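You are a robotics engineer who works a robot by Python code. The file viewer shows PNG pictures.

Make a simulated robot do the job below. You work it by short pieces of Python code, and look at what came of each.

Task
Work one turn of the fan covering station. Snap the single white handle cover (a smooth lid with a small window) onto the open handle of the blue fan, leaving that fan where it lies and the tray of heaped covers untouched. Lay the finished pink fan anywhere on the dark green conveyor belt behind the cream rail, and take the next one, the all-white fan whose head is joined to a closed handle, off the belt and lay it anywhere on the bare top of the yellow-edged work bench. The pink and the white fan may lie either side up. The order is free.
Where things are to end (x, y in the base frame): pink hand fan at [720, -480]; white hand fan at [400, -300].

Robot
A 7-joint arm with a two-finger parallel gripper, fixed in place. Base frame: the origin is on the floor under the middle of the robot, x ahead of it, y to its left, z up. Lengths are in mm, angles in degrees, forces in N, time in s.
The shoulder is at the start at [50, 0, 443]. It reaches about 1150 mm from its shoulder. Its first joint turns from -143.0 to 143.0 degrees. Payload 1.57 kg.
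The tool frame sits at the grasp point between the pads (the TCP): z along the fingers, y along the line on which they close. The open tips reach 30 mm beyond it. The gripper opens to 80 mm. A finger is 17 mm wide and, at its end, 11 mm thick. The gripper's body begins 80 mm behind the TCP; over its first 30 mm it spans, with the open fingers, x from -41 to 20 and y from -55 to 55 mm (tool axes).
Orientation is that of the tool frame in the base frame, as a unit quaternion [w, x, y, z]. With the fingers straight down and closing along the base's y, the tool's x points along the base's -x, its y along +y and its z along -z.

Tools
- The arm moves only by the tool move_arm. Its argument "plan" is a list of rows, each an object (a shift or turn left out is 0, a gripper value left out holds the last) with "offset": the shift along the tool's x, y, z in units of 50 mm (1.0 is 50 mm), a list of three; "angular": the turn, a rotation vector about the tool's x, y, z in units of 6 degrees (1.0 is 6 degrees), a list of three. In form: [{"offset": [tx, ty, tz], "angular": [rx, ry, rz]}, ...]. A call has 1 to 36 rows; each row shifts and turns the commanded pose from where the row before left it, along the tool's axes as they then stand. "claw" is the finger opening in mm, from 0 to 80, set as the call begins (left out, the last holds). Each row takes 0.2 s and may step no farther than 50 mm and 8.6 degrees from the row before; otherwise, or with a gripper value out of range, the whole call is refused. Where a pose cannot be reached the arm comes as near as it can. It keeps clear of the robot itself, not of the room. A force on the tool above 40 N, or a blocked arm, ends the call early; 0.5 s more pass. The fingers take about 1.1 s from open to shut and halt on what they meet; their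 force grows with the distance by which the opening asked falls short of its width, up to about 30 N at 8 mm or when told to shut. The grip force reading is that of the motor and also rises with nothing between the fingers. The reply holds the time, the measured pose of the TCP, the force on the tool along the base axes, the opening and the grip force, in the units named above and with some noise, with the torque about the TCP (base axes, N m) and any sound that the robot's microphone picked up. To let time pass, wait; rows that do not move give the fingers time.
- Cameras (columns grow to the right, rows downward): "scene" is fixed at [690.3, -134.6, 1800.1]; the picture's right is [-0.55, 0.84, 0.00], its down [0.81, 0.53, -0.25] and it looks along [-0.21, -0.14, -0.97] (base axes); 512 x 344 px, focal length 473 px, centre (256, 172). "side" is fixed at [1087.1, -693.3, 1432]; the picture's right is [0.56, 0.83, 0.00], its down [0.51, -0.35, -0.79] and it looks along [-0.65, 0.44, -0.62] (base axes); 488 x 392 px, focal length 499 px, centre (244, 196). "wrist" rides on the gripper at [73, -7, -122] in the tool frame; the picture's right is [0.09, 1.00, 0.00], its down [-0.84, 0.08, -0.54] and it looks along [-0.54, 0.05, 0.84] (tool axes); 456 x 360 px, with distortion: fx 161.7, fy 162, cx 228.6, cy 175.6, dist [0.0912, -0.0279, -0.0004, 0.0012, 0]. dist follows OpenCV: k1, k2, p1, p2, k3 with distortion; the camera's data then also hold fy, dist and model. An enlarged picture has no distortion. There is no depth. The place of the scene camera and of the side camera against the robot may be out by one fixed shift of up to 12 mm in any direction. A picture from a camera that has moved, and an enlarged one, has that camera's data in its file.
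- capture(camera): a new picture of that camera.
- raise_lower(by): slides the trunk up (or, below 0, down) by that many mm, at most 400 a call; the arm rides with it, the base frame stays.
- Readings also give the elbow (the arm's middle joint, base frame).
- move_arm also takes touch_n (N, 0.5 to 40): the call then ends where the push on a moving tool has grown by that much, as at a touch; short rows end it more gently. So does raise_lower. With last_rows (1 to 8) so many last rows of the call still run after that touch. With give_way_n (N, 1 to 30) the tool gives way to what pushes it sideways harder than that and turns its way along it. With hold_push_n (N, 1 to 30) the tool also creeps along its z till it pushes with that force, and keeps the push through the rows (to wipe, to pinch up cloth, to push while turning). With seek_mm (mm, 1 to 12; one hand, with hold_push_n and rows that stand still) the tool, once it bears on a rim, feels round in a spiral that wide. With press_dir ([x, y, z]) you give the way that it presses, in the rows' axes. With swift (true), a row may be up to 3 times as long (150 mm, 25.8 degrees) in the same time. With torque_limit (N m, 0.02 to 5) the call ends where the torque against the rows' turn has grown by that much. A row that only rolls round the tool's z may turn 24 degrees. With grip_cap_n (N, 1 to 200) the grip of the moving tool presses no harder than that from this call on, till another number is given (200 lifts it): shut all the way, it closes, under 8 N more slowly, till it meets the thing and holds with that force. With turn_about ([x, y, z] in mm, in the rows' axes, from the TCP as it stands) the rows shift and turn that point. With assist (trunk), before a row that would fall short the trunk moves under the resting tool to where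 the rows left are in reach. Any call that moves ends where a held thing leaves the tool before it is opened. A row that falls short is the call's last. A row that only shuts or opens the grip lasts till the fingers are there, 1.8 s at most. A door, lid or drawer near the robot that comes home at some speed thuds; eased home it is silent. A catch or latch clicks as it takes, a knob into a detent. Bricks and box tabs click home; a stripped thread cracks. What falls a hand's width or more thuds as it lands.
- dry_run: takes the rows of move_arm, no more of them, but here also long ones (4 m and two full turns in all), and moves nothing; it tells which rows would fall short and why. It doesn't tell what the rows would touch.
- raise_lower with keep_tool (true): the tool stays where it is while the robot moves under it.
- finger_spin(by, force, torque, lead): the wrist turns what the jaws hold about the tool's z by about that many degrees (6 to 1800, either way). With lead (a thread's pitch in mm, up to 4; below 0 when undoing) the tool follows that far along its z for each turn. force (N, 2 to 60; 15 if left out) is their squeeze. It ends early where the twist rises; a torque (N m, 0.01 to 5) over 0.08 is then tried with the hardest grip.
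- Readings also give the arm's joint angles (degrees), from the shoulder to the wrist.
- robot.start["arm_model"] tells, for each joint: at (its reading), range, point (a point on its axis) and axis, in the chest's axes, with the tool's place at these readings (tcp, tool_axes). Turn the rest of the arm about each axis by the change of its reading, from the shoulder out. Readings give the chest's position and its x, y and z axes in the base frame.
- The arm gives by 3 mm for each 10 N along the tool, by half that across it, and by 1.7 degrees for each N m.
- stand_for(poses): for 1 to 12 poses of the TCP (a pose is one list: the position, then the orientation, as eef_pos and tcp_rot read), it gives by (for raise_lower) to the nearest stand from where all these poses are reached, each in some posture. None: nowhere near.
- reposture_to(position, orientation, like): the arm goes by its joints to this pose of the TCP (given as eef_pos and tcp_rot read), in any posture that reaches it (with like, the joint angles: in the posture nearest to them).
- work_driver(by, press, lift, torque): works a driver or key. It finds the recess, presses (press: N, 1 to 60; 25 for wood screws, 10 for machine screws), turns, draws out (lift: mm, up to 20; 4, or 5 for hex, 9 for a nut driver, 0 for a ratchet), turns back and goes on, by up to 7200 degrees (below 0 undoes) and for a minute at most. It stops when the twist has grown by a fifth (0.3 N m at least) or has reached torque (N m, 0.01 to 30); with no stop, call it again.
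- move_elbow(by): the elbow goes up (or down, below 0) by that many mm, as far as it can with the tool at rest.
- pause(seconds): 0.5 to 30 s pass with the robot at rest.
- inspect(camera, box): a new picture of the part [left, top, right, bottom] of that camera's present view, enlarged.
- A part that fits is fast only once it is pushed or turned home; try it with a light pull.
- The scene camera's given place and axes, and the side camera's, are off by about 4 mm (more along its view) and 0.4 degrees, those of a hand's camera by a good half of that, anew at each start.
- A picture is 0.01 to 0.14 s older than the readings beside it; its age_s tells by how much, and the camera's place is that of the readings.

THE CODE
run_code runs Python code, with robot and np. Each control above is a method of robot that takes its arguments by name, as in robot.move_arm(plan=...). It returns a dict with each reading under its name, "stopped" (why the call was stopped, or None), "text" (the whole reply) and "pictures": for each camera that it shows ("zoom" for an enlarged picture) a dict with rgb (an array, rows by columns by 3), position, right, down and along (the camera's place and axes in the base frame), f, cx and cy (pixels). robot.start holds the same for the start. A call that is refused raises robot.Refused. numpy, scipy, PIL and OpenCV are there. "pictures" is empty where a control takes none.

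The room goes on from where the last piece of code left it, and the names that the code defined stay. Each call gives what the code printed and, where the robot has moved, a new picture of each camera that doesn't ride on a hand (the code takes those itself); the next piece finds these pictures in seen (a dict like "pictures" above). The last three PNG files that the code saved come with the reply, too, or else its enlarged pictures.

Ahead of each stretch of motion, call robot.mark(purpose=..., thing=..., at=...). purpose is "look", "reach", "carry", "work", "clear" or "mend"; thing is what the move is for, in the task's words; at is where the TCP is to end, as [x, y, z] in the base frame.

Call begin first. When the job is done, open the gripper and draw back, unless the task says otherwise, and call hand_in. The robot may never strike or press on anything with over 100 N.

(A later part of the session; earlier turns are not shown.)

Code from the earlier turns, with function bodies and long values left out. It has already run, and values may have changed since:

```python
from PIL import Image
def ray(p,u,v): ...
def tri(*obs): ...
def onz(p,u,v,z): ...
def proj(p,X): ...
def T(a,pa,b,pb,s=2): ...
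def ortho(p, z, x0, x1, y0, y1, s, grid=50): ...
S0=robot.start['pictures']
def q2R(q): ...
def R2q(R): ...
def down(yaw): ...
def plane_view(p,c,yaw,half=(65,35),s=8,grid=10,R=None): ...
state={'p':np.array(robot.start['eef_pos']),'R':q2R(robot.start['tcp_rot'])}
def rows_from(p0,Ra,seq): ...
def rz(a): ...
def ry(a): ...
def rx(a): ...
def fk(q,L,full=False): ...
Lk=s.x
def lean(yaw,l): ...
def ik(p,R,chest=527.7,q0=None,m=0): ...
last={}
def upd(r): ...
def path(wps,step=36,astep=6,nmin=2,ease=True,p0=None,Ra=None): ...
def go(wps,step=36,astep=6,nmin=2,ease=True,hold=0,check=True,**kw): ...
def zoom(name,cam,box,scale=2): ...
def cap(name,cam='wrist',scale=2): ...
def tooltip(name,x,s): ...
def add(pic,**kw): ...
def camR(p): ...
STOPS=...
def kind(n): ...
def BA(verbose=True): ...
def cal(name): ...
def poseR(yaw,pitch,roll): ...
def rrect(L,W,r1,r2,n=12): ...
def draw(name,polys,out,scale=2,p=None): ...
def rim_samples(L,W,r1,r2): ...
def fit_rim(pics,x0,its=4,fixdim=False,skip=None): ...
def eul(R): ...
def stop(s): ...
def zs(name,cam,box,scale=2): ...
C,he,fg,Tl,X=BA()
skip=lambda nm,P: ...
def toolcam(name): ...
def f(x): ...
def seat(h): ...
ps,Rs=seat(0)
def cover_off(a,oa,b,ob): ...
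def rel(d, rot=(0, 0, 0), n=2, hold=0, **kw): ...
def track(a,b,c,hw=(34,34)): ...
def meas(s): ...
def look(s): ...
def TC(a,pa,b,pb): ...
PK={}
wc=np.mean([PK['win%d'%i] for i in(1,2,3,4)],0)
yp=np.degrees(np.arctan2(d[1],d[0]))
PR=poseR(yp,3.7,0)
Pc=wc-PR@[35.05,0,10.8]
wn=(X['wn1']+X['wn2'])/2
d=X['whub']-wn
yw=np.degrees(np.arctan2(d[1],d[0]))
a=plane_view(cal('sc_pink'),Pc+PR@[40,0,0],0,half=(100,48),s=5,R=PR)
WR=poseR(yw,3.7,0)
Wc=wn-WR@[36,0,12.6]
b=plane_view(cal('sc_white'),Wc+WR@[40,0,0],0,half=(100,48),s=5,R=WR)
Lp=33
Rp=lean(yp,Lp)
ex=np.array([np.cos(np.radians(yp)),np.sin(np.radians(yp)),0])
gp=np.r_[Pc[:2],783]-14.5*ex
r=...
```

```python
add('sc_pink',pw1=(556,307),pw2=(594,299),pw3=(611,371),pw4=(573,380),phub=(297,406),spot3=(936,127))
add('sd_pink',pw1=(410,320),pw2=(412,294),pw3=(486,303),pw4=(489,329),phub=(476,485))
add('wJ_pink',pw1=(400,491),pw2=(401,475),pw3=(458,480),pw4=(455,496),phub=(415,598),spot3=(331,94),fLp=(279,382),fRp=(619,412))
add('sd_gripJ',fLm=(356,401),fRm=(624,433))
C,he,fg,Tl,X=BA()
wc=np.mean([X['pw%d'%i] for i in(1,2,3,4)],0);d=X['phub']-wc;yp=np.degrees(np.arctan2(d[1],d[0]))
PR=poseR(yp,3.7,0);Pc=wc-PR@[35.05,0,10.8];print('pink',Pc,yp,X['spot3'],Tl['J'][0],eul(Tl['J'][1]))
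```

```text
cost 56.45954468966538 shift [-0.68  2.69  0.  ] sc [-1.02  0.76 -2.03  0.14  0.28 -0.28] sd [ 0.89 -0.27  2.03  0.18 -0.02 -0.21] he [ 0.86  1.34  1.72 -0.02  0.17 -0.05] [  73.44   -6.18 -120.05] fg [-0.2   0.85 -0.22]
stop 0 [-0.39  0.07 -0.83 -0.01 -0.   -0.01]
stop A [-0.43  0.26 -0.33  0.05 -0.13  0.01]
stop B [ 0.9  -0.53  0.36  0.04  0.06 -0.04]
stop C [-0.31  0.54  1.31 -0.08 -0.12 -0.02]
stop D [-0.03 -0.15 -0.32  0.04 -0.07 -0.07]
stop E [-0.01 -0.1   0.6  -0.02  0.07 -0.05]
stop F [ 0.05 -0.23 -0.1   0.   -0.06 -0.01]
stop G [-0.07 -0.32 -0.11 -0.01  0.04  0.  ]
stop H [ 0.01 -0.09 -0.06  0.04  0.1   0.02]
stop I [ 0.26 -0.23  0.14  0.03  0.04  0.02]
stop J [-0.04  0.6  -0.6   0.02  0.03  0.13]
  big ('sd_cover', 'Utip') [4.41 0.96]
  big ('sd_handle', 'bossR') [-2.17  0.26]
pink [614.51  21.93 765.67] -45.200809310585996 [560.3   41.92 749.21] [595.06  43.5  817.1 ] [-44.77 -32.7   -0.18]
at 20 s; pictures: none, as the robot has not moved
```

```python
gp=np.r_[Pc[:2],783]-14.5*ex
state['p'],state['R']=Tl['J']
robot.mark(purpose='reach',thing='pink hand fan',at=gp.tolist())
r=go([(gp,lean(yp,Lp))],step=14,claw=56)
if r and r['stopped'] is None and np.linalg.norm(r['contact_force'])<4:
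    r=upd(robot.move_arm(plan=[{'offset':[0,0,0]}],claw=0,grip_cap_n=28));print(r['text'])
stop('K')
zs('wK_pink','wrist',[130,70,330,228])
zs('sc_gripK','scene',[262,266,378,344])
zs('sc_belt','scene',[0,160,274,344])
```

```text
5 rows None
clock: 21.9
eef_pos: [603.7, 30.7, 783.2]
tcp_rot: [0.265, 0.369, 0.884, -0.11]
contact_force: [-0.6, 0.1, 0.1]
wrist_torque: [0.01, 0.01, 0.01]
width: 55.8
grasp_force: 0.0
joint angles: [-8.2, 4.6, -7.7, 19.4, -14.2, 23.6, 62.4]
elbow: [264.0, 104.8, 1041.2]
joints allow a turn about the tool's z of: [130.0, -250.0]
trunk travel left (down, up): [-208.0, 2.0]
chest position: [0.4, 0.8, 572.4]
chest axes: [[1.0, 0.0, -0.0013], [0.0, 1.0, -0.0015], [0.0013, 0.0015, 1.0]]
clock: 23.3
eef_pos: [603.8, 30.5, 783.7]
tcp_rot: [0.263, 0.37, 0.885, -0.107]
contact_force: [-0.6, 0.7, 0.1]
mean force: [-0.13, 0.33, 0.22]
wrist_torque: [-0.03, -0.01, 0.0]
width: 43.2
grasp_force: 29.7
joint angles: [-8.1, 4.6, -7.5, 19.4, -14.1, 23.6, 62.2]
elbow: [267.9, 100.1, 1042.2]
joints allow a turn about the tool's z of: [130.0, -250.0]
trunk travel left (down, up): [-208.0, 2.0]
chest position: [0.4, 0.9, 572.4]
chest axes: [[1.0, 0.0, -0.0012], [-0.0001, 1.0, -0.0017], [0.0012, 0.0017, 1.0]]
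wK_pink (360, 456, 3) {'f': 377.9, 'cx': 225.4, 'cy': 238.3}
sc_gripK (344, 512, 3) {'f': 2084.1, 'cx': -26.3, 'cy': -414.6}
sc_belt (344, 512, 3) {'f': 883.0, 'cx': 478.4, 'cy': 22.6}
at 23 s; pictures: scene, side, wK_pink.png, sc_gripK.png, sc_belt.png
```

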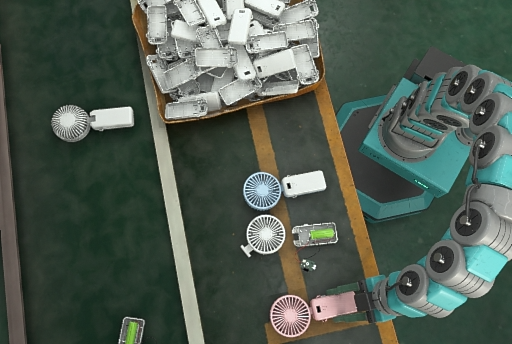

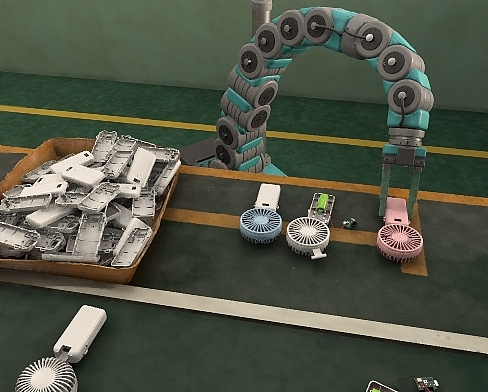

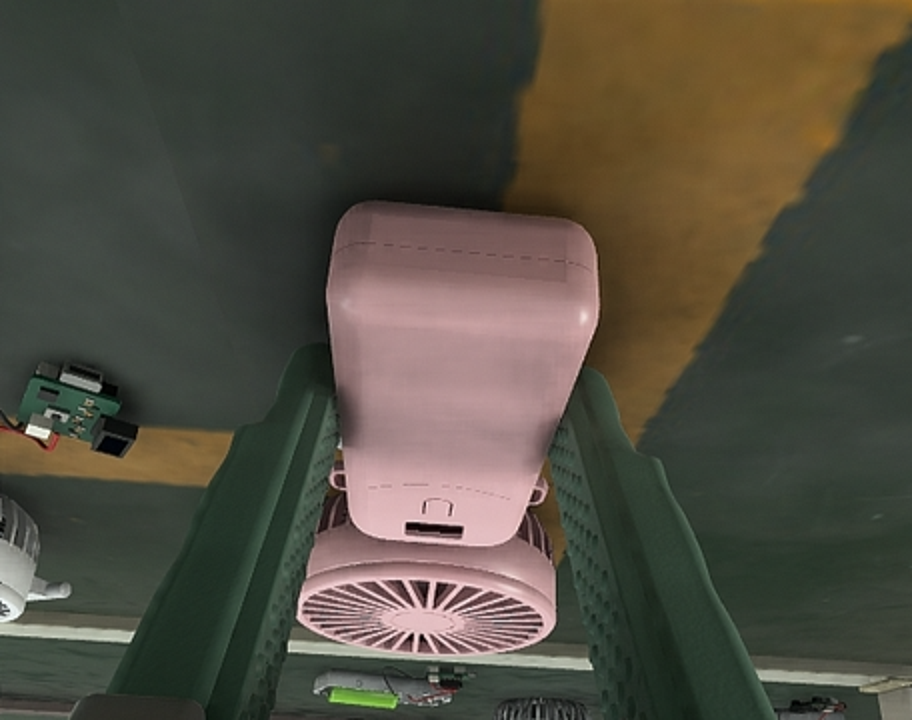

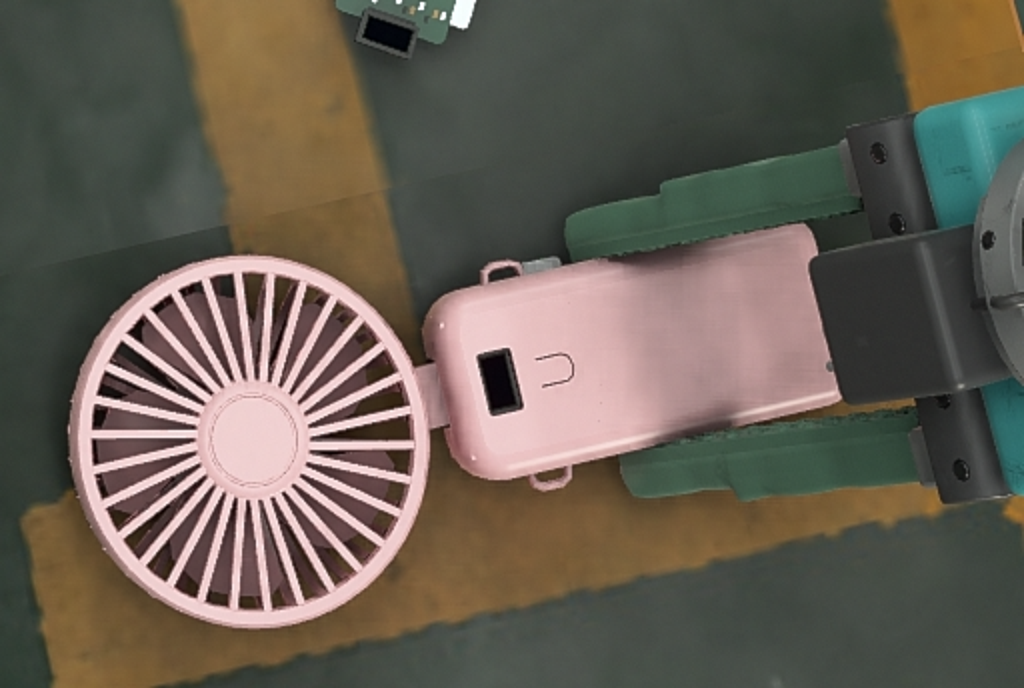

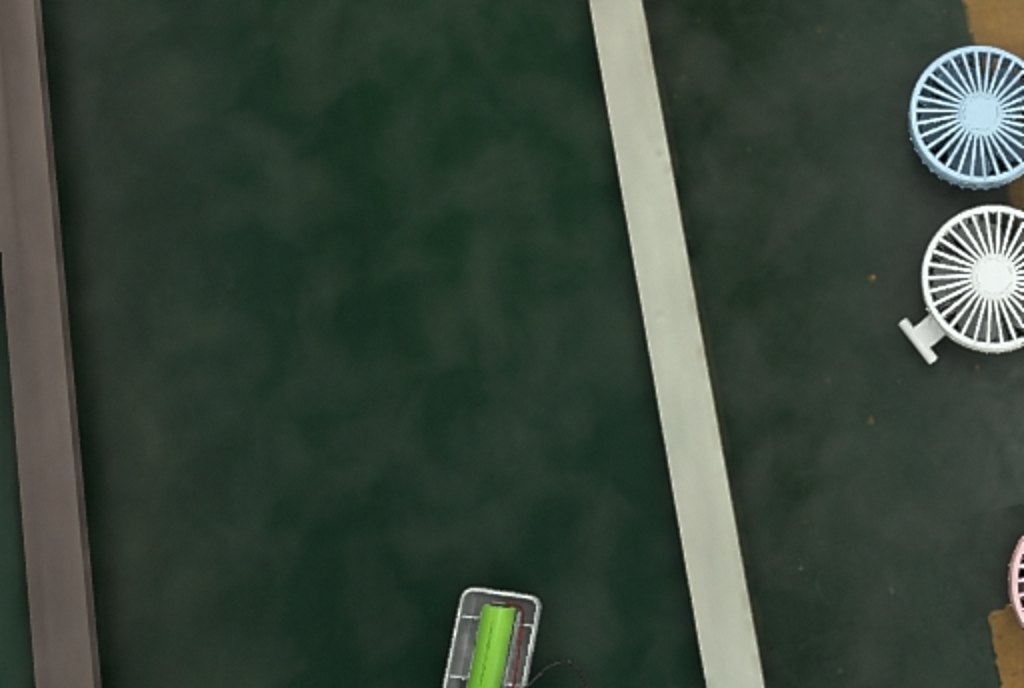

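```python
yb=-38;eb=np.array([np.cos(np.radians(yb)),np.sin(np.radians(yb)),0])
tp=np.array([720,-480,783.])-57*eb;print(tp)
robot.mark(purpose='carry',thing='pink hand fan',at=tp.tolist())
r=go([([606,26,815],lean(-45,Lp)),([625,-30,848],lean(-44,Lp)),([672,-220,852],lean(-41,Lp)),([674,-400,830],lean(yb,Lp)),(tp+[0,0,14],lean(yb,Lp))],step=30)
stop('L')
zs('wL_pink','wrist',[130,70,330,228])
```

```text
[ 675.08 -444.91  783.  ]
20 rows None
clock: 28.2
eef_pos: [677.4, -443.4, 797.8]
tcp_rot: [0.267, 0.313, 0.906, -0.095]
contact_force: [-0.1, 0.3, -0.2]
wrist_torque: [0.01, 0.08, -0.02]
width: 43.2
grasp_force: 29.6
joint angles: [7.5, 16.4, 14.6, 1.6, -20.0, 28.6, -2.7]
elbow: [392.3, -204.5, 948.7]
joints allow a turn about the tool's z of: [180.0, -170.0]
trunk travel left (down, up): [-208.0, 2.0]
chest position: [1.0, -1.5, 571.4]
chest axes: [[1.0, 0.0, -0.0022], [0.0, 1.0, 0.0007], [0.0022, -0.0007, 1.0]]
wL_pink (360, 456, 3) {'f': 377.9, 'cx': 225.4, 'cy': 238.3}
at 28 s; pictures: scene, side, wL_pink.png
```

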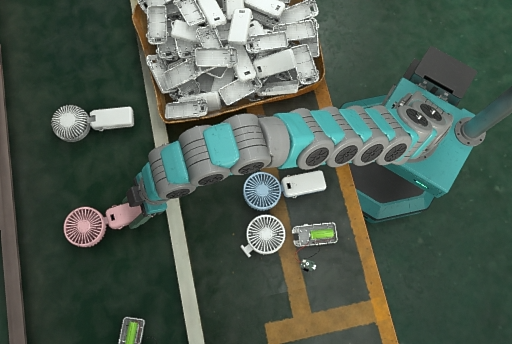

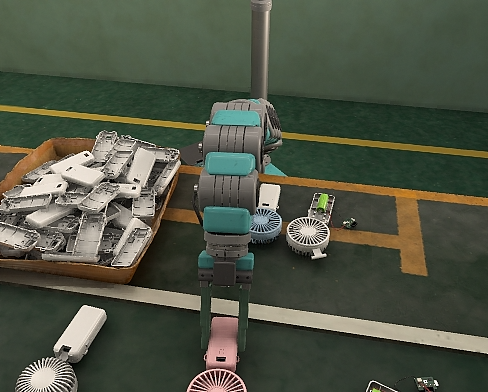

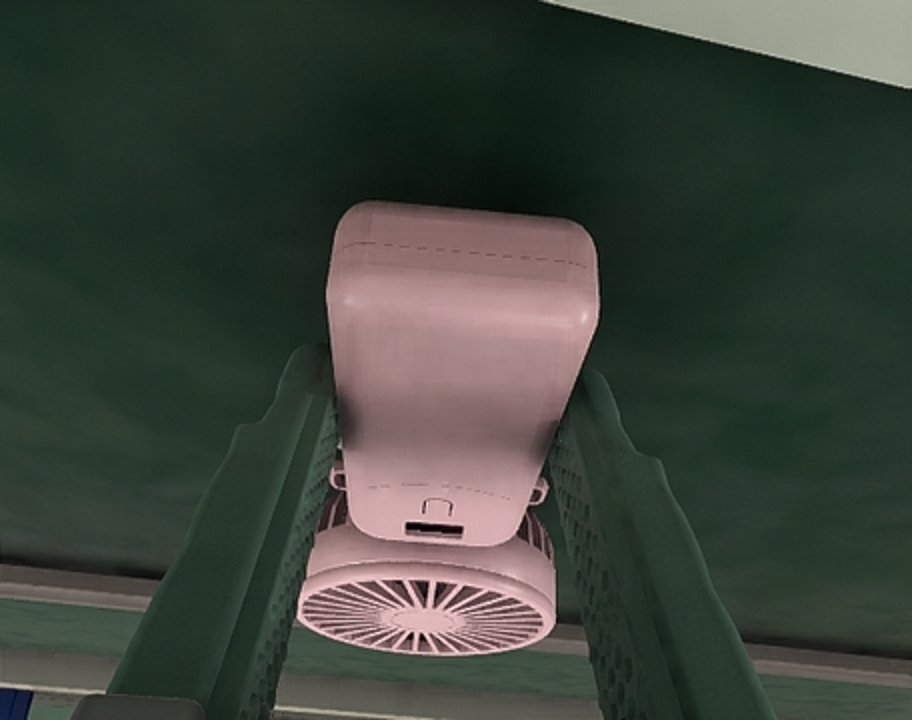

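```python
r=go([([676,-444.5,776],lean(yb,Lp))],step=2.2,ease=False,touch_n=2.5)
stop('M')
zs('wM_pink','wrist',[130,70,330,228])
zs('sd_pinkM','side',[165,296,285,392])
# clearance of the arm from the tray at the white fan
rim=[onz(dict(cal('sc_tray'),f=S0['scene']['f'],cx=256,cy=172),u,v,804) for u,v in[(315,0),(322,50),(326,80),(318,91),(280,99),(240,109),(200,119),(166,124),(158,112),(145,60),(130,0)]]
rim=np.array(rim);print(rim)
rimd=np.vstack([np.linspace(rim[i],rim[i+1],12) for i in range(len(rim)-1)])
def armpts(q):
    P=fk(q,Lk,True)[2]+[0.6,1.2,571.4];return np.vstack([np.linspace(P[i],P[i+1],8) for i in range(len(P)-2)])
yw=-49.5;ew=np.array([np.cos(np.radians(yw)),np.sin(np.radians(yw)),0])
wn=(X['wn1']+X['wn2'])/2;Wc=wn-36*ew;gw=np.r_[Wc[:2],782]-15*ew;print(wn,gw)
for q0 in([53,16,0,5,0,27,0],[25,16,15,2,-20,28,0],[65,16,-8,2,10,28,0]):
    for z in(782,835):
        q,e=ik([*gw[:2],z],lean(yw,34),571.4,q0);A=armpts(q);D=np.linalg.norm(A[:,None]-rimd[None],axis=2);i,j=np.unravel_index(D.argmin(),D.shape)
        print(z,q,round(e,1),D.min(),A[i],rimd[j])
```

```text
10 rows stopped in row 10: the force on the tool changed by as much as was asked; the commanded pose now lies on the row's line, as far along as the tool got
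clock: 30.6
eef_pos: [673.6, -445.4, 783.2]
tcp_rot: [0.272, 0.31, 0.906, -0.094]
contact_force: [-0.2, -0.4, 0.9]
wrist_torque: [-0.07, -0.04, 0.03]
width: 43.2
grasp_force: 29.9
joint angles: [7.0, 15.1, 15.6, 4.0, -22.2, 26.2, -1.6]
elbow: [376.7, -208.2, 953.0]
joints allow a turn about the tool's z of: [180.0, -170.0]
trunk travel left (down, up): [-208.0, 2.0]
chest position: [0.9, -1.5, 571.4]
chest axes: [[1.0, 0.0, -0.002], [0.0, 1.0, 0.0007], [0.002, -0.0007, 1.0]]
stopped in row 10: the force on the tool changed by as much as was asked; the commanded pose now lies on the row's line, as far along as the tool got
wM_pink (360, 456, 3) {'f': 377.9, 'cx': 225.4, 'cy': 238.3}
sd_pinkM (392, 488, 3) {'f': 2029.1, 'cx': 321.3, 'cy': -405.1}
[[  29.7  -380.81  804.  ]
 [ 135.33 -298.42  804.  ]
 [ 195.99 -251.69  804.  ]
 [ 229.42 -253.09  804.  ]
 [ 293.11 -315.41  804.  ]
 [ 362.64 -378.25  804.  ]
 [ 431.32 -440.32  804.  ]
 [ 482.29 -497.29  804.  ]
 [ 468.69 -529.05  804.  ]
 [ 380.36 -629.73  804.  ]
 [ 271.47 -753.84  804.  ]]
[ 553.17 -651.3   778.15] [ 520.05 -612.52  782.  ]
782 [52.43 15.03  0.55  6.94  1.49 24.4  -3.94] 0.0 98.39625854775888 [ 189.07 -184.62  875.67] [ 195.99 -251.69  804.  ]
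835 [52.87 17.33  0.29  0.78  1.85 30.32 -3.34] 0.0 67.21905469541643 [ 203.8  -204.93  852.01] [ 202.07 -251.94  804.  ]
782 [ 26.1   15.83  15.27   3.35 -16.76  26.55  -8.53] 0.0 95.840303640997 [ 238.89 -194.32  879.12] [ 229.42 -253.09  804.  ]
835 [35.72 19.19  9.44 -3.07 -7.07 32.99 -8.64] 0.0 60.9449367754589 [ 251.63 -208.05  838.54] [ 229.42 -253.09  804.  ]
782 [65.33 15.12 -6.97  6.32 11.76 24.76 -2.54] 0.0 91.31250037041433 [ 176.35 -194.52  872.44] [ 195.99 -251.69  804.  ]
835 [65.01 17.9  -6.19 -0.51  9.12 31.12  0.09] 0.0 50.21268678580503 [ 186.91 -222.77  844.03] [ 195.99 -251.69  804.  ]
at 31 s; pictures: scene, side, wM_pink.png, sd_pinkM.png
```

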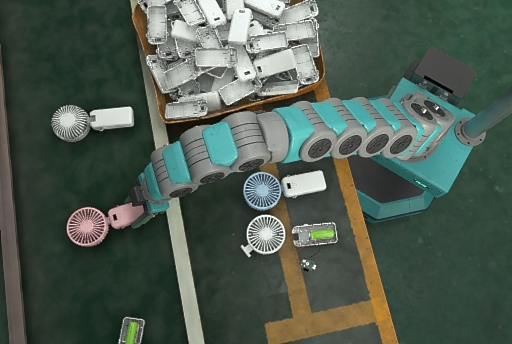

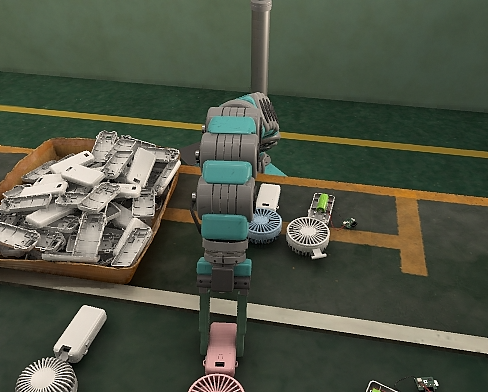

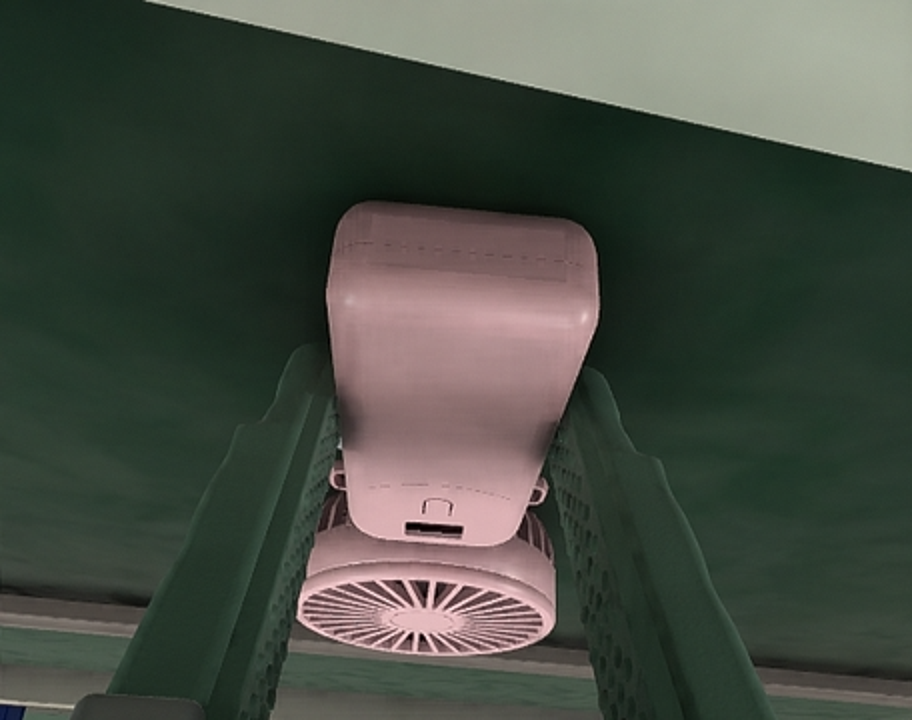

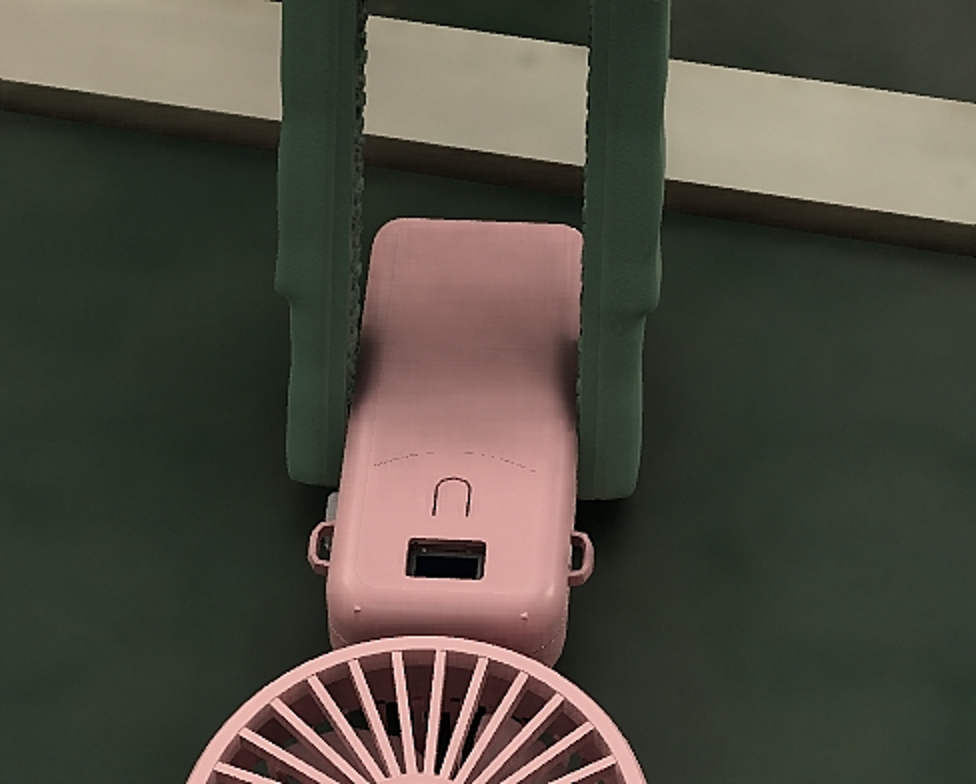

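```python
def st(s,t,z): return np.array([(s+t)/2**.5,(t-s)/2**.5,z])
def clear(wps,p0=None,Ra=None,q=None,step=30):
    q=np.array(last['joint angles']) if q is None else q
    for p,R in path(wps,step=step,p0=p0,Ra=Ra):
        q,e=ik(p,R,571.4,q);A=armpts(q);D=np.linalg.norm(A[:,None]-rimd[None],axis=2)
        print(np.round(p),np.round(q),round(e,1),'arm-rim',round(D.min()),'cam',np.round(p+R.apply(he[0])))
    return q
Lw=36;Rw=lean(yw,Lw)
w1=[(state['p']-10*eb+[0,0,37],lean(yb,35)),(st(782,60,824),lean(-44,37)),(gw-12*ew+[0,0,36],lean(yw,Lw+1))]
q=clear(w1)
w2=[(st(798,-61,808),Rw),(st(783,10,825),lean(-48,Lw)),(st(735,62,836),lean(-45.5,Lw)),(st(600,69,838),lean(-45,Lw)),(st(470,69,826),lean(-45,Lw)),(st(437,69,796),lean(-45,Lw))]
print();q=clear(w2,gw,Rw,q)
for n,pa,pb in [('boss1',(613,440),(555,229)),('boss2',(577,455),(544,270)),('rimcorner',(335,603),(555,503)),('covcorner',(337,470),(387,492)),('covcorner2',(337,568),(525,492)),('b3',(542,255),(316,170)),('c',(335,362),(275,432))]:
    print(n,*TC('sc_tray',pa,'sd_tray',pb))
```

```text
[ 672. -441.  801.] [  7.  15.  15.   3. -21.  27.  -2.] 0.0 arm-rim 166 cam [ 567. -368.  859.]
[ 666. -439.  820.] [  7.  15.  15.   3. -22.  28.  -2.] 0.0 arm-rim 169 cam [ 560. -365.  876.]
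[ 652. -448.  822.] [  8.  14.  15.   4. -24.  27.  -0.] 0.0 arm-rim 168 cam [ 549. -371.  877.]
[ 632. -470.  823.] [  9.  13.  16.   5. -26.  26.  -0.] 0.0 arm-rim 163 cam [ 530. -389.  877.]
[ 609. -496.  824.] [ 10.  13.  17.   5. -27.  26.  -2.] 0.0 arm-rim 156 cam [ 509. -411.  876.]
[ 589. -518.  824.] [ 11.  13.  17.   5. -27.  26.  -3.] 0.0 arm-rim 150 cam [ 491. -430.  876.]
[ 570. -538.  823.] [ 12.  13.  18.   4. -27.  26.  -4.] 0.0 arm-rim 142 cam [ 474. -448.  875.]
[ 552. -558.  822.] [ 13.  14.  19.   3. -26.  26.  -6.] 0.0 arm-rim 134 cam [ 458. -467.  874.]
[ 534. -578.  821.] [ 14.  14.  19.   3. -25.  27.  -8.] 0.0 arm-rim 123 cam [ 442. -485.  872.]
[ 519. -595.  819.] [ 16.  15.  19.   2. -23.  27. -10.] 0.0 arm-rim 114 cam [ 429. -500.  871.]
[ 512. -603.  818.] [ 17.  15.  19.   1. -22.  28. -11.] 0.0 arm-rim 108 cam [ 423. -508.  870.]

[ 520. -611.  799.] [ 18.  16.  19.   1. -20.  28. -12.] 0.0 arm-rim 96 cam [ 431. -516.  853.]
[ 525. -601.  813.] [ 18.  16.  18.   0. -19.  29. -11.] 0.0 arm-rim 101 cam [ 436. -507.  867.]
[ 545. -577.  820.] [ 16.  16.  18.   1. -22.  28.  -8.] 0.0 arm-rim 116 cam [ 455. -483.  874.]
[ 560. -549.  825.] [ 14.  14.  17.   3. -26.  27.  -4.] 0.0 arm-rim 136 cam [ 469. -456.  879.]
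[ 562. -520.  830.] [ 14.  12.  16.   6. -29.  25.   1.] 0.0 arm-rim 158 cam [ 469. -429.  884.]
[ 563. -490.  835.] [ 15.  10.  15.   9. -31.  24.   5.] 0.0 arm-rim 168 cam [ 469. -401.  889.]
[ 562. -465.  836.] [ 15.   8.  14.  11. -32.  23.   9.] 0.0 arm-rim 175 cam [ 466. -376.  890.]
[ 549. -442.  837.] [ 17.   7.  13.  13. -34.  22.  13.] 0.0 arm-rim 179 cam [ 453. -354.  891.]
[ 526. -420.  838.] [ 19.   5.  13.  16. -35.  22.  16.] 0.0 arm-rim 180 cam [ 430. -332.  892.]
[ 501. -400.  838.] [ 21.   3.  12.  18. -35.  21.  19.] 0.0 arm-rim 179 cam [ 405. -312.  892.]
[ 477. -379.  838.] [ 23.   1.  12.  20. -36.  20.  21.] 0.0 arm-rim 179 cam [ 381. -292.  892.]
[ 456. -358.  838.] [ 24.  -0.  11.  22. -35.  20.  23.] 0.0 arm-rim 179 cam [ 360. -270.  892.]
[ 435. -336.  836.] [ 25.  -2.  10.  23. -35.  20.  25.] 0.0 arm-rim 178 cam [ 338. -249.  890.]
[ 413. -315.  833.] [ 26.  -3.  10.  25. -35.  19.  27.] 0.0 arm-rim 177 cam [ 317. -228.  887.]
[ 393. -296.  829.] [ 27.  -5.   9.  26. -34.  19.  28.] 0.0 arm-rim 173 cam [ 297. -208.  883.]
[ 376. -278.  823.] [ 27.  -6.   9.  28. -34.  19.  29.] 0.0 arm-rim 167 cam [ 279. -190.  877.]
[ 363. -266.  806.] [ 29.  -7.   9.  29. -34.  18.  31.] 0.0 arm-rim 153 cam [ 267. -178.  860.]
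[ 358. -260.  796.] [ 29.  -7.   8.  30. -34.  17.  31.] 0.0 arm-rim 145 cam [ 262. -173.  850.]
boss1 [ 387.14 -461.03  797.47] [np.float64(0.03876854634026816), np.float64(0.03876854634024661)]
boss2 [ 396.43 -468.68  794.4 ] [np.float64(0.021680136640085237), np.float64(0.02168013663998895)]
rimcorner [ 478.21 -501.85  800.13] [np.float64(0.5986659228134819), np.float64(0.5986659228135094)]
covcorner [ 440.13 -530.43  788.56] [np.float64(0.5665321694180125), np.float64(0.5665321694179966)]
covcorner2 [ 469.5  -506.88  799.99] [np.float64(0.7992294336429969), np.float64(0.7992294336430958)]
b3 [ 353.91 -508.    816.53] [np.float64(0.18723297201622588), np.float64(0.18723297201613995)]
c [ 413.86 -547.56  797.21] [np.float64(1.8450131762568407), np.float64(1.8450131762566835)]
at 31 s; pictures: none, as the robot has not moved
```

```python
robot.mark(purpose='clear',thing='pink hand fan',at=w1[0][0].tolist())
r=upd(robot.move_arm(plan=[{'offset':[0,0,0]}],claw=62));print(r['width'],r['contact_force'])
robot.mark(purpose='reach',thing='white hand fan',at=gw.tolist())
r=go(w1,step=22)
stop('N')
zs('wN_white','wrist',[140,70,320,212])
zs('sd_gripN','side',[10,190,230,367])
zs('sd_armN','side',[110,80,300,233])
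```

```text
62.4 [-0.1, -0.4, 1.0]
14 rows None
clock: 34.9
eef_pos: [512.6, -602.8, 817.6]
tcp_rot: [0.286, 0.397, 0.862, -0.131]
contact_force: [0.0, 0.1, 0.1]
wrist_torque: [0.01, -0.02, 0.0]
width: 62.4
grasp_force: 0.0
joint angles: [16.5, 14.9, 19.4, 1.4, -23.0, 27.6, -11.0]
elbow: [294.3, -286.8, 955.8]
joints allow a turn about the tool's z of: [180.0, -160.0]
trunk travel left (down, up): [-208.0, 2.0]
chest position: [0.5, -1.9, 571.4]
chest axes: [[1.0, 0.0, -0.0015], [0.0, 1.0, 0.0014], [0.0015, -0.0014, 1.0]]
wN_white (360, 456, 3) {'f': 420.8, 'cx': 224.9, 'cy': 265.5}
sd_gripN (392, 488, 3) {'f': 1105.0, 'cx': 518.6, 'cy': 13.3}
sd_armN (392, 488, 3) {'f': 1278.4, 'cx': 343.9, 'cy': 297.2}
at 35 s; pictures: scene, side, wN_white.png, sd_gripN.png, sd_armN.png
```

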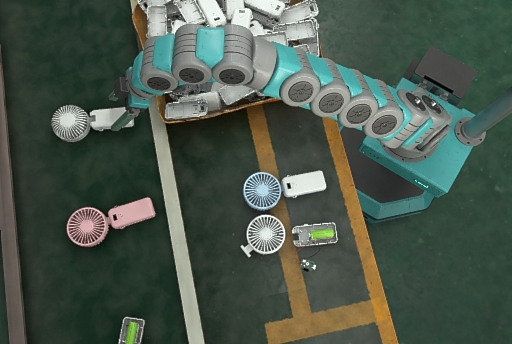

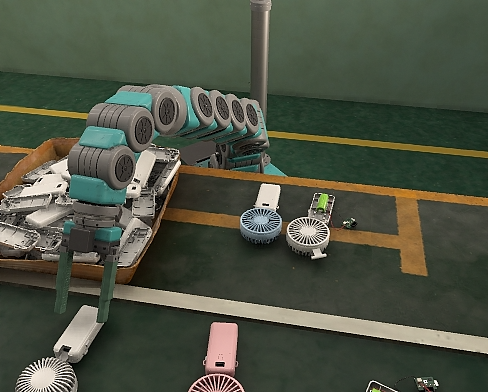

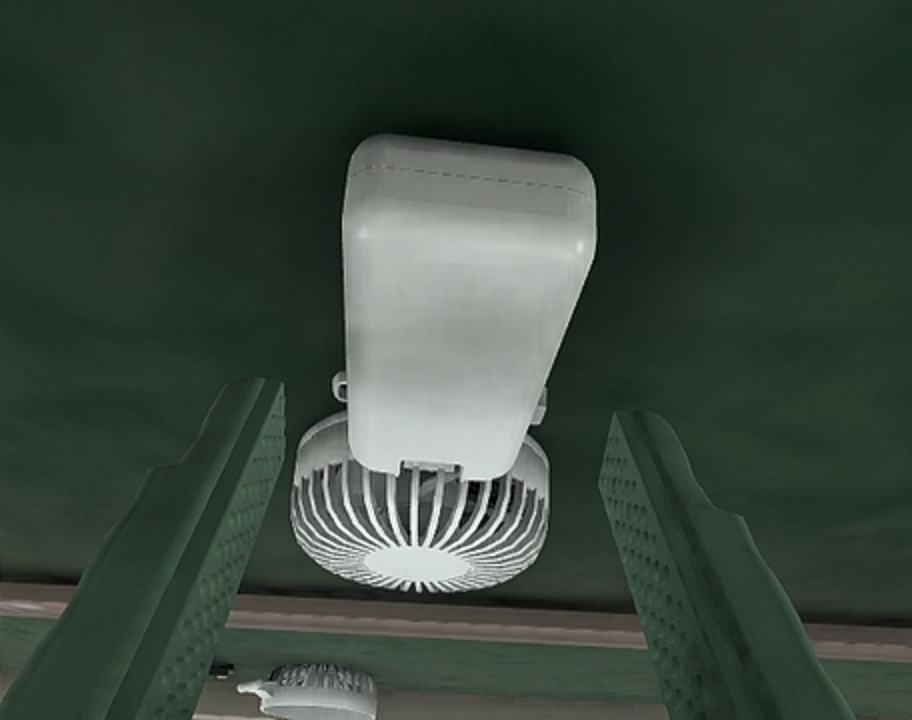

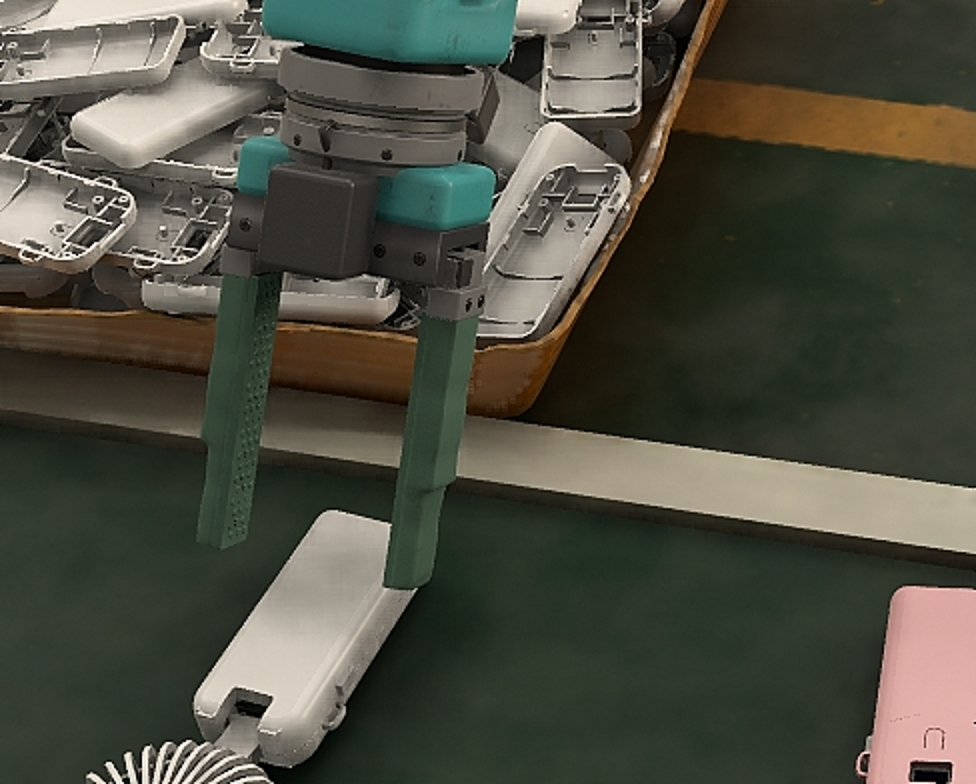

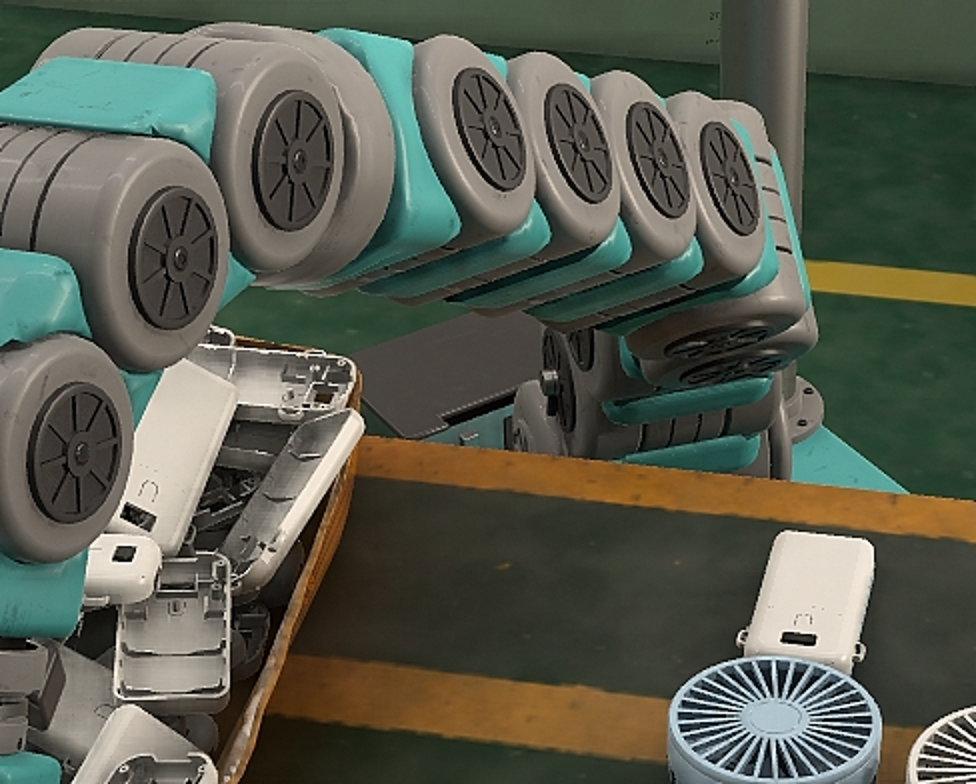

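```python
add('wN_white',wn1=(401,460),wn2=(462,465),whub=(417,564),fLp=(284,382),fRp=(614,411))
add('sd_gripN',fLm=(221,549),fLp=(246,540),fRm=(384,585),T1=(245,224),T3=(380,251),T4=(419,259))
for s in 'DEFGHIKLM': STOPS.pop(s,None)
C,he,fg,Tl,X=BA()
wn=(X['wn1']+X['wn2'])/2;print(wn,X['whub'],Tl['N'][0],eul(Tl['N'][1]))
WR=poseR(yw,3.7,0);Wc=wn-WR@[36,0,12.6]
a=plane_view(cal('sc_white'),Wc,0,half=(60,30),s=8,R=WR)
b=plane_view(cal('wN_white'),Wc,0,half=(60,30),s=8,R=WR)
c=plane_view(cal('sd_white'),Wc,0,half=(60,30),s=8,R=WR)
Image.fromarray(np.vstack([a,b,c])).save('pv.png')
gw=np.r_[Wc[:2],782.5]-16*ew;print(Wc,gw)
q=clear([(gw,Rw)],step=14)
zs('sc_gripN','scene',[85,50,205,131])
```

```text
cost 55.86950169716434 shift [-0.95  2.96 -0.18] sc [-0.96  0.83 -2.23  0.11  0.27 -0.31] sd [ 0.78 -0.29  2.19  0.15 -0.02 -0.23] he [0.37 0.91 1.87 0.01 0.17 0.  ] [  73.48   -6.18 -119.89] fg [-0.2   0.81 -0.16]
stop 0 [-0.33 -0.23 -0.98 -0.01  0.01 -0.04]
stop A [-0.33  0.09 -0.31  0.04 -0.12 -0.01]
stop B [ 0.97 -0.59  0.49  0.02  0.08 -0.06]
stop C [-0.25  0.46  1.46 -0.1  -0.09 -0.04]
stop J [-0.03  0.34 -0.59  0.03  0.04  0.11]
stop N [ 0.12 -0.12  0.12  0.16  0.01  0.08]
  big ('sd_cover', 'Utip') [4.46 0.96]
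  big ('sd_handle', 'bossR') [-2.21  0.26]
  big ('sd_white', 'wn1') [-2.11 -0.34]
[ 552.9  -651.34  778.38] [ 591.79 -698.51  785.28] [ 512.72 -602.92  817.72] [-49.48 -36.55   0.21]
[ 530.09 -624.64  763.49] [ 519.7  -612.48  782.5 ]
[ 514. -604.  813.] [ 17.  15.  19.   1. -22.  28. -11.] 0.0 arm-rim 106 cam [ 424. -509.  865.]
[ 515. -607.  804.] [ 17.  15.  20.   1. -22.  27. -11.] 0.0 arm-rim 104 cam [ 426. -512.  857.]
[ 517. -609.  794.] [ 17.  16.  20.   2. -22.  27. -11.] 0.0 arm-rim 101 cam [ 428. -514.  847.]
[ 519. -611.  786.] [ 17.  16.  20.   2. -22.  27. -11.] 0.0 arm-rim 99 cam [ 430. -517.  840.]
[ 520. -612.  782.] [ 17.  16.  20.   2. -22.  26. -11.] 0.0 arm-rim 98 cam [ 431. -518.  836.]
sc_gripN (344, 512, 3) {'f': 2006.9, 'cx': 727.4, 'cy': 518.1}
at 35 s; pictures: pv.png, sc_gripN.png
```

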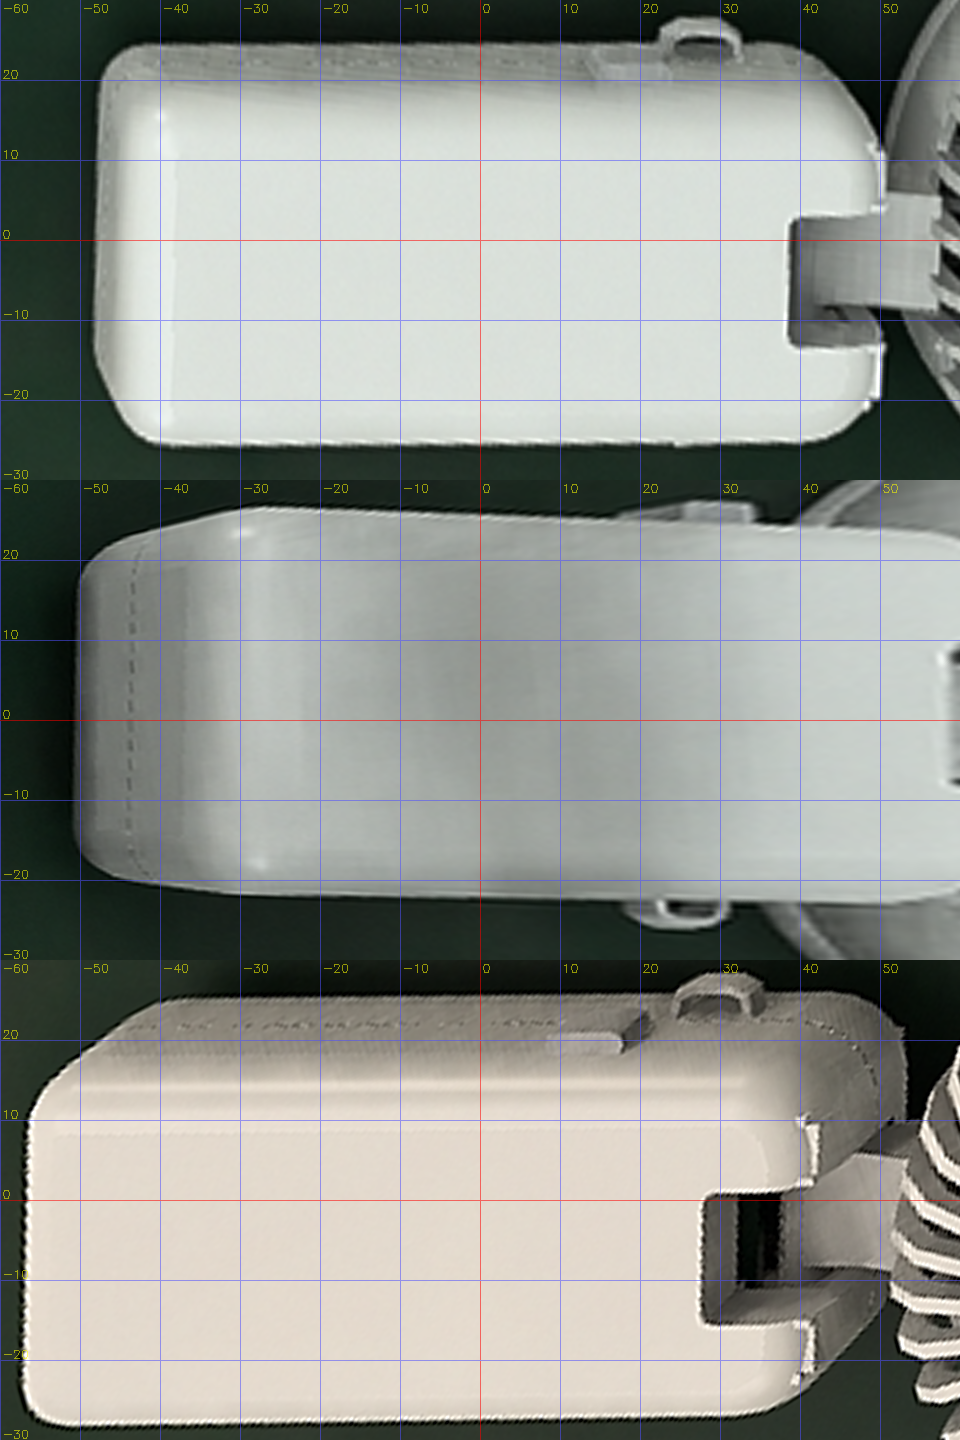

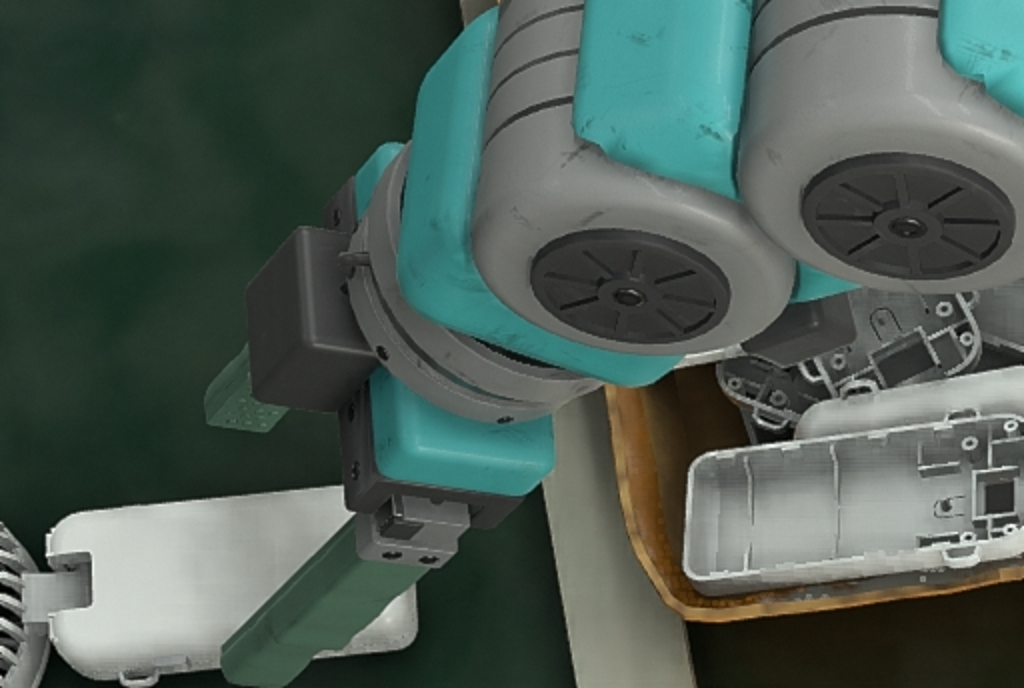

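```python
gw=np.r_[Wc[:2],782.5]-14.5*ew+[0.3,0.3,0]
state['p'],state['R']=Tl['N']
robot.mark(purpose='reach',thing='white hand fan',at=gw.tolist())
r=go([(gw,lean(yw,35.5))],step=13,claw=56)
if r and r['stopped'] is None and np.linalg.norm(r['contact_force'])<4:
    r=upd(robot.move_arm(plan=[{'offset':[0,0,0]}],claw=0,grip_cap_n=28));print(r['text'])
stop('O')
zs('wO_white','wrist',[130,70,330,228])
zs('sc_gripO','scene',[45,50,215,164])
zs('sd_gripO','side',[10,200,230,377])
```

```text
5 rows None
clock: 36.3
eef_pos: [520.7, -613.0, 783.5]
tcp_rot: [0.277, 0.402, 0.863, -0.128]
contact_force: [0.0, -0.5, 0.1]
wrist_torque: [0.01, -0.03, 0.0]
width: 56.3
grasp_force: 0.1
joint angles: [16.5, 15.9, 20.1, 1.6, -21.6, 26.9, -10.8]
elbow: [306.3, -295.6, 938.1]
joints allow a turn about the tool's z of: [180.0, -160.0]
trunk travel left (down, up): [-208.0, 2.0]
chest position: [0.6, -1.9, 571.4]
chest axes: [[1.0, 0.0, -0.0015], [0.0, 1.0, 0.0014], [0.0015, -0.0014, 1.0]]
clock: 37.5
eef_pos: [521.7, -614.0, 783.1]
tcp_rot: [0.281, 0.398, 0.864, -0.13]
contact_force: [-0.7, 0.4, 2.5]
mean force: [-0.5, 0.18, 1.04]
wrist_torque: [-0.15, -0.09, -0.01]
width: 43.2
grasp_force: 29.9
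joint angles: [16.3, 15.6, 20.3, 1.9, -22.1, 26.5, -11.0]
elbow: [300.2, -295.0, 936.8]
joints allow a turn about the tool's z of: [180.0, -160.0]
trunk travel left (down, up): [-208.0, 2.0]
chest position: [1.4, -0.2, 572.3]
chest axes: [[1.0, 0.0, -0.0012], [0.0, 1.0, 0.0012], [0.0012, -0.0012, 1.0]]
wO_white (360, 456, 3) {'f': 377.9, 'cx': 225.4, 'cy': 238.3}
sc_gripO (344, 512, 3) {'f': 1423.3, 'cx': 635.5, 'cy': 367.8}
sd_gripO (392, 488, 3) {'f': 1105.0, 'cx': 518.6, 'cy': -8.9}
at 38 s; pictures: scene, side, wO_white.png, sc_gripO.png, sd_gripO.png
```

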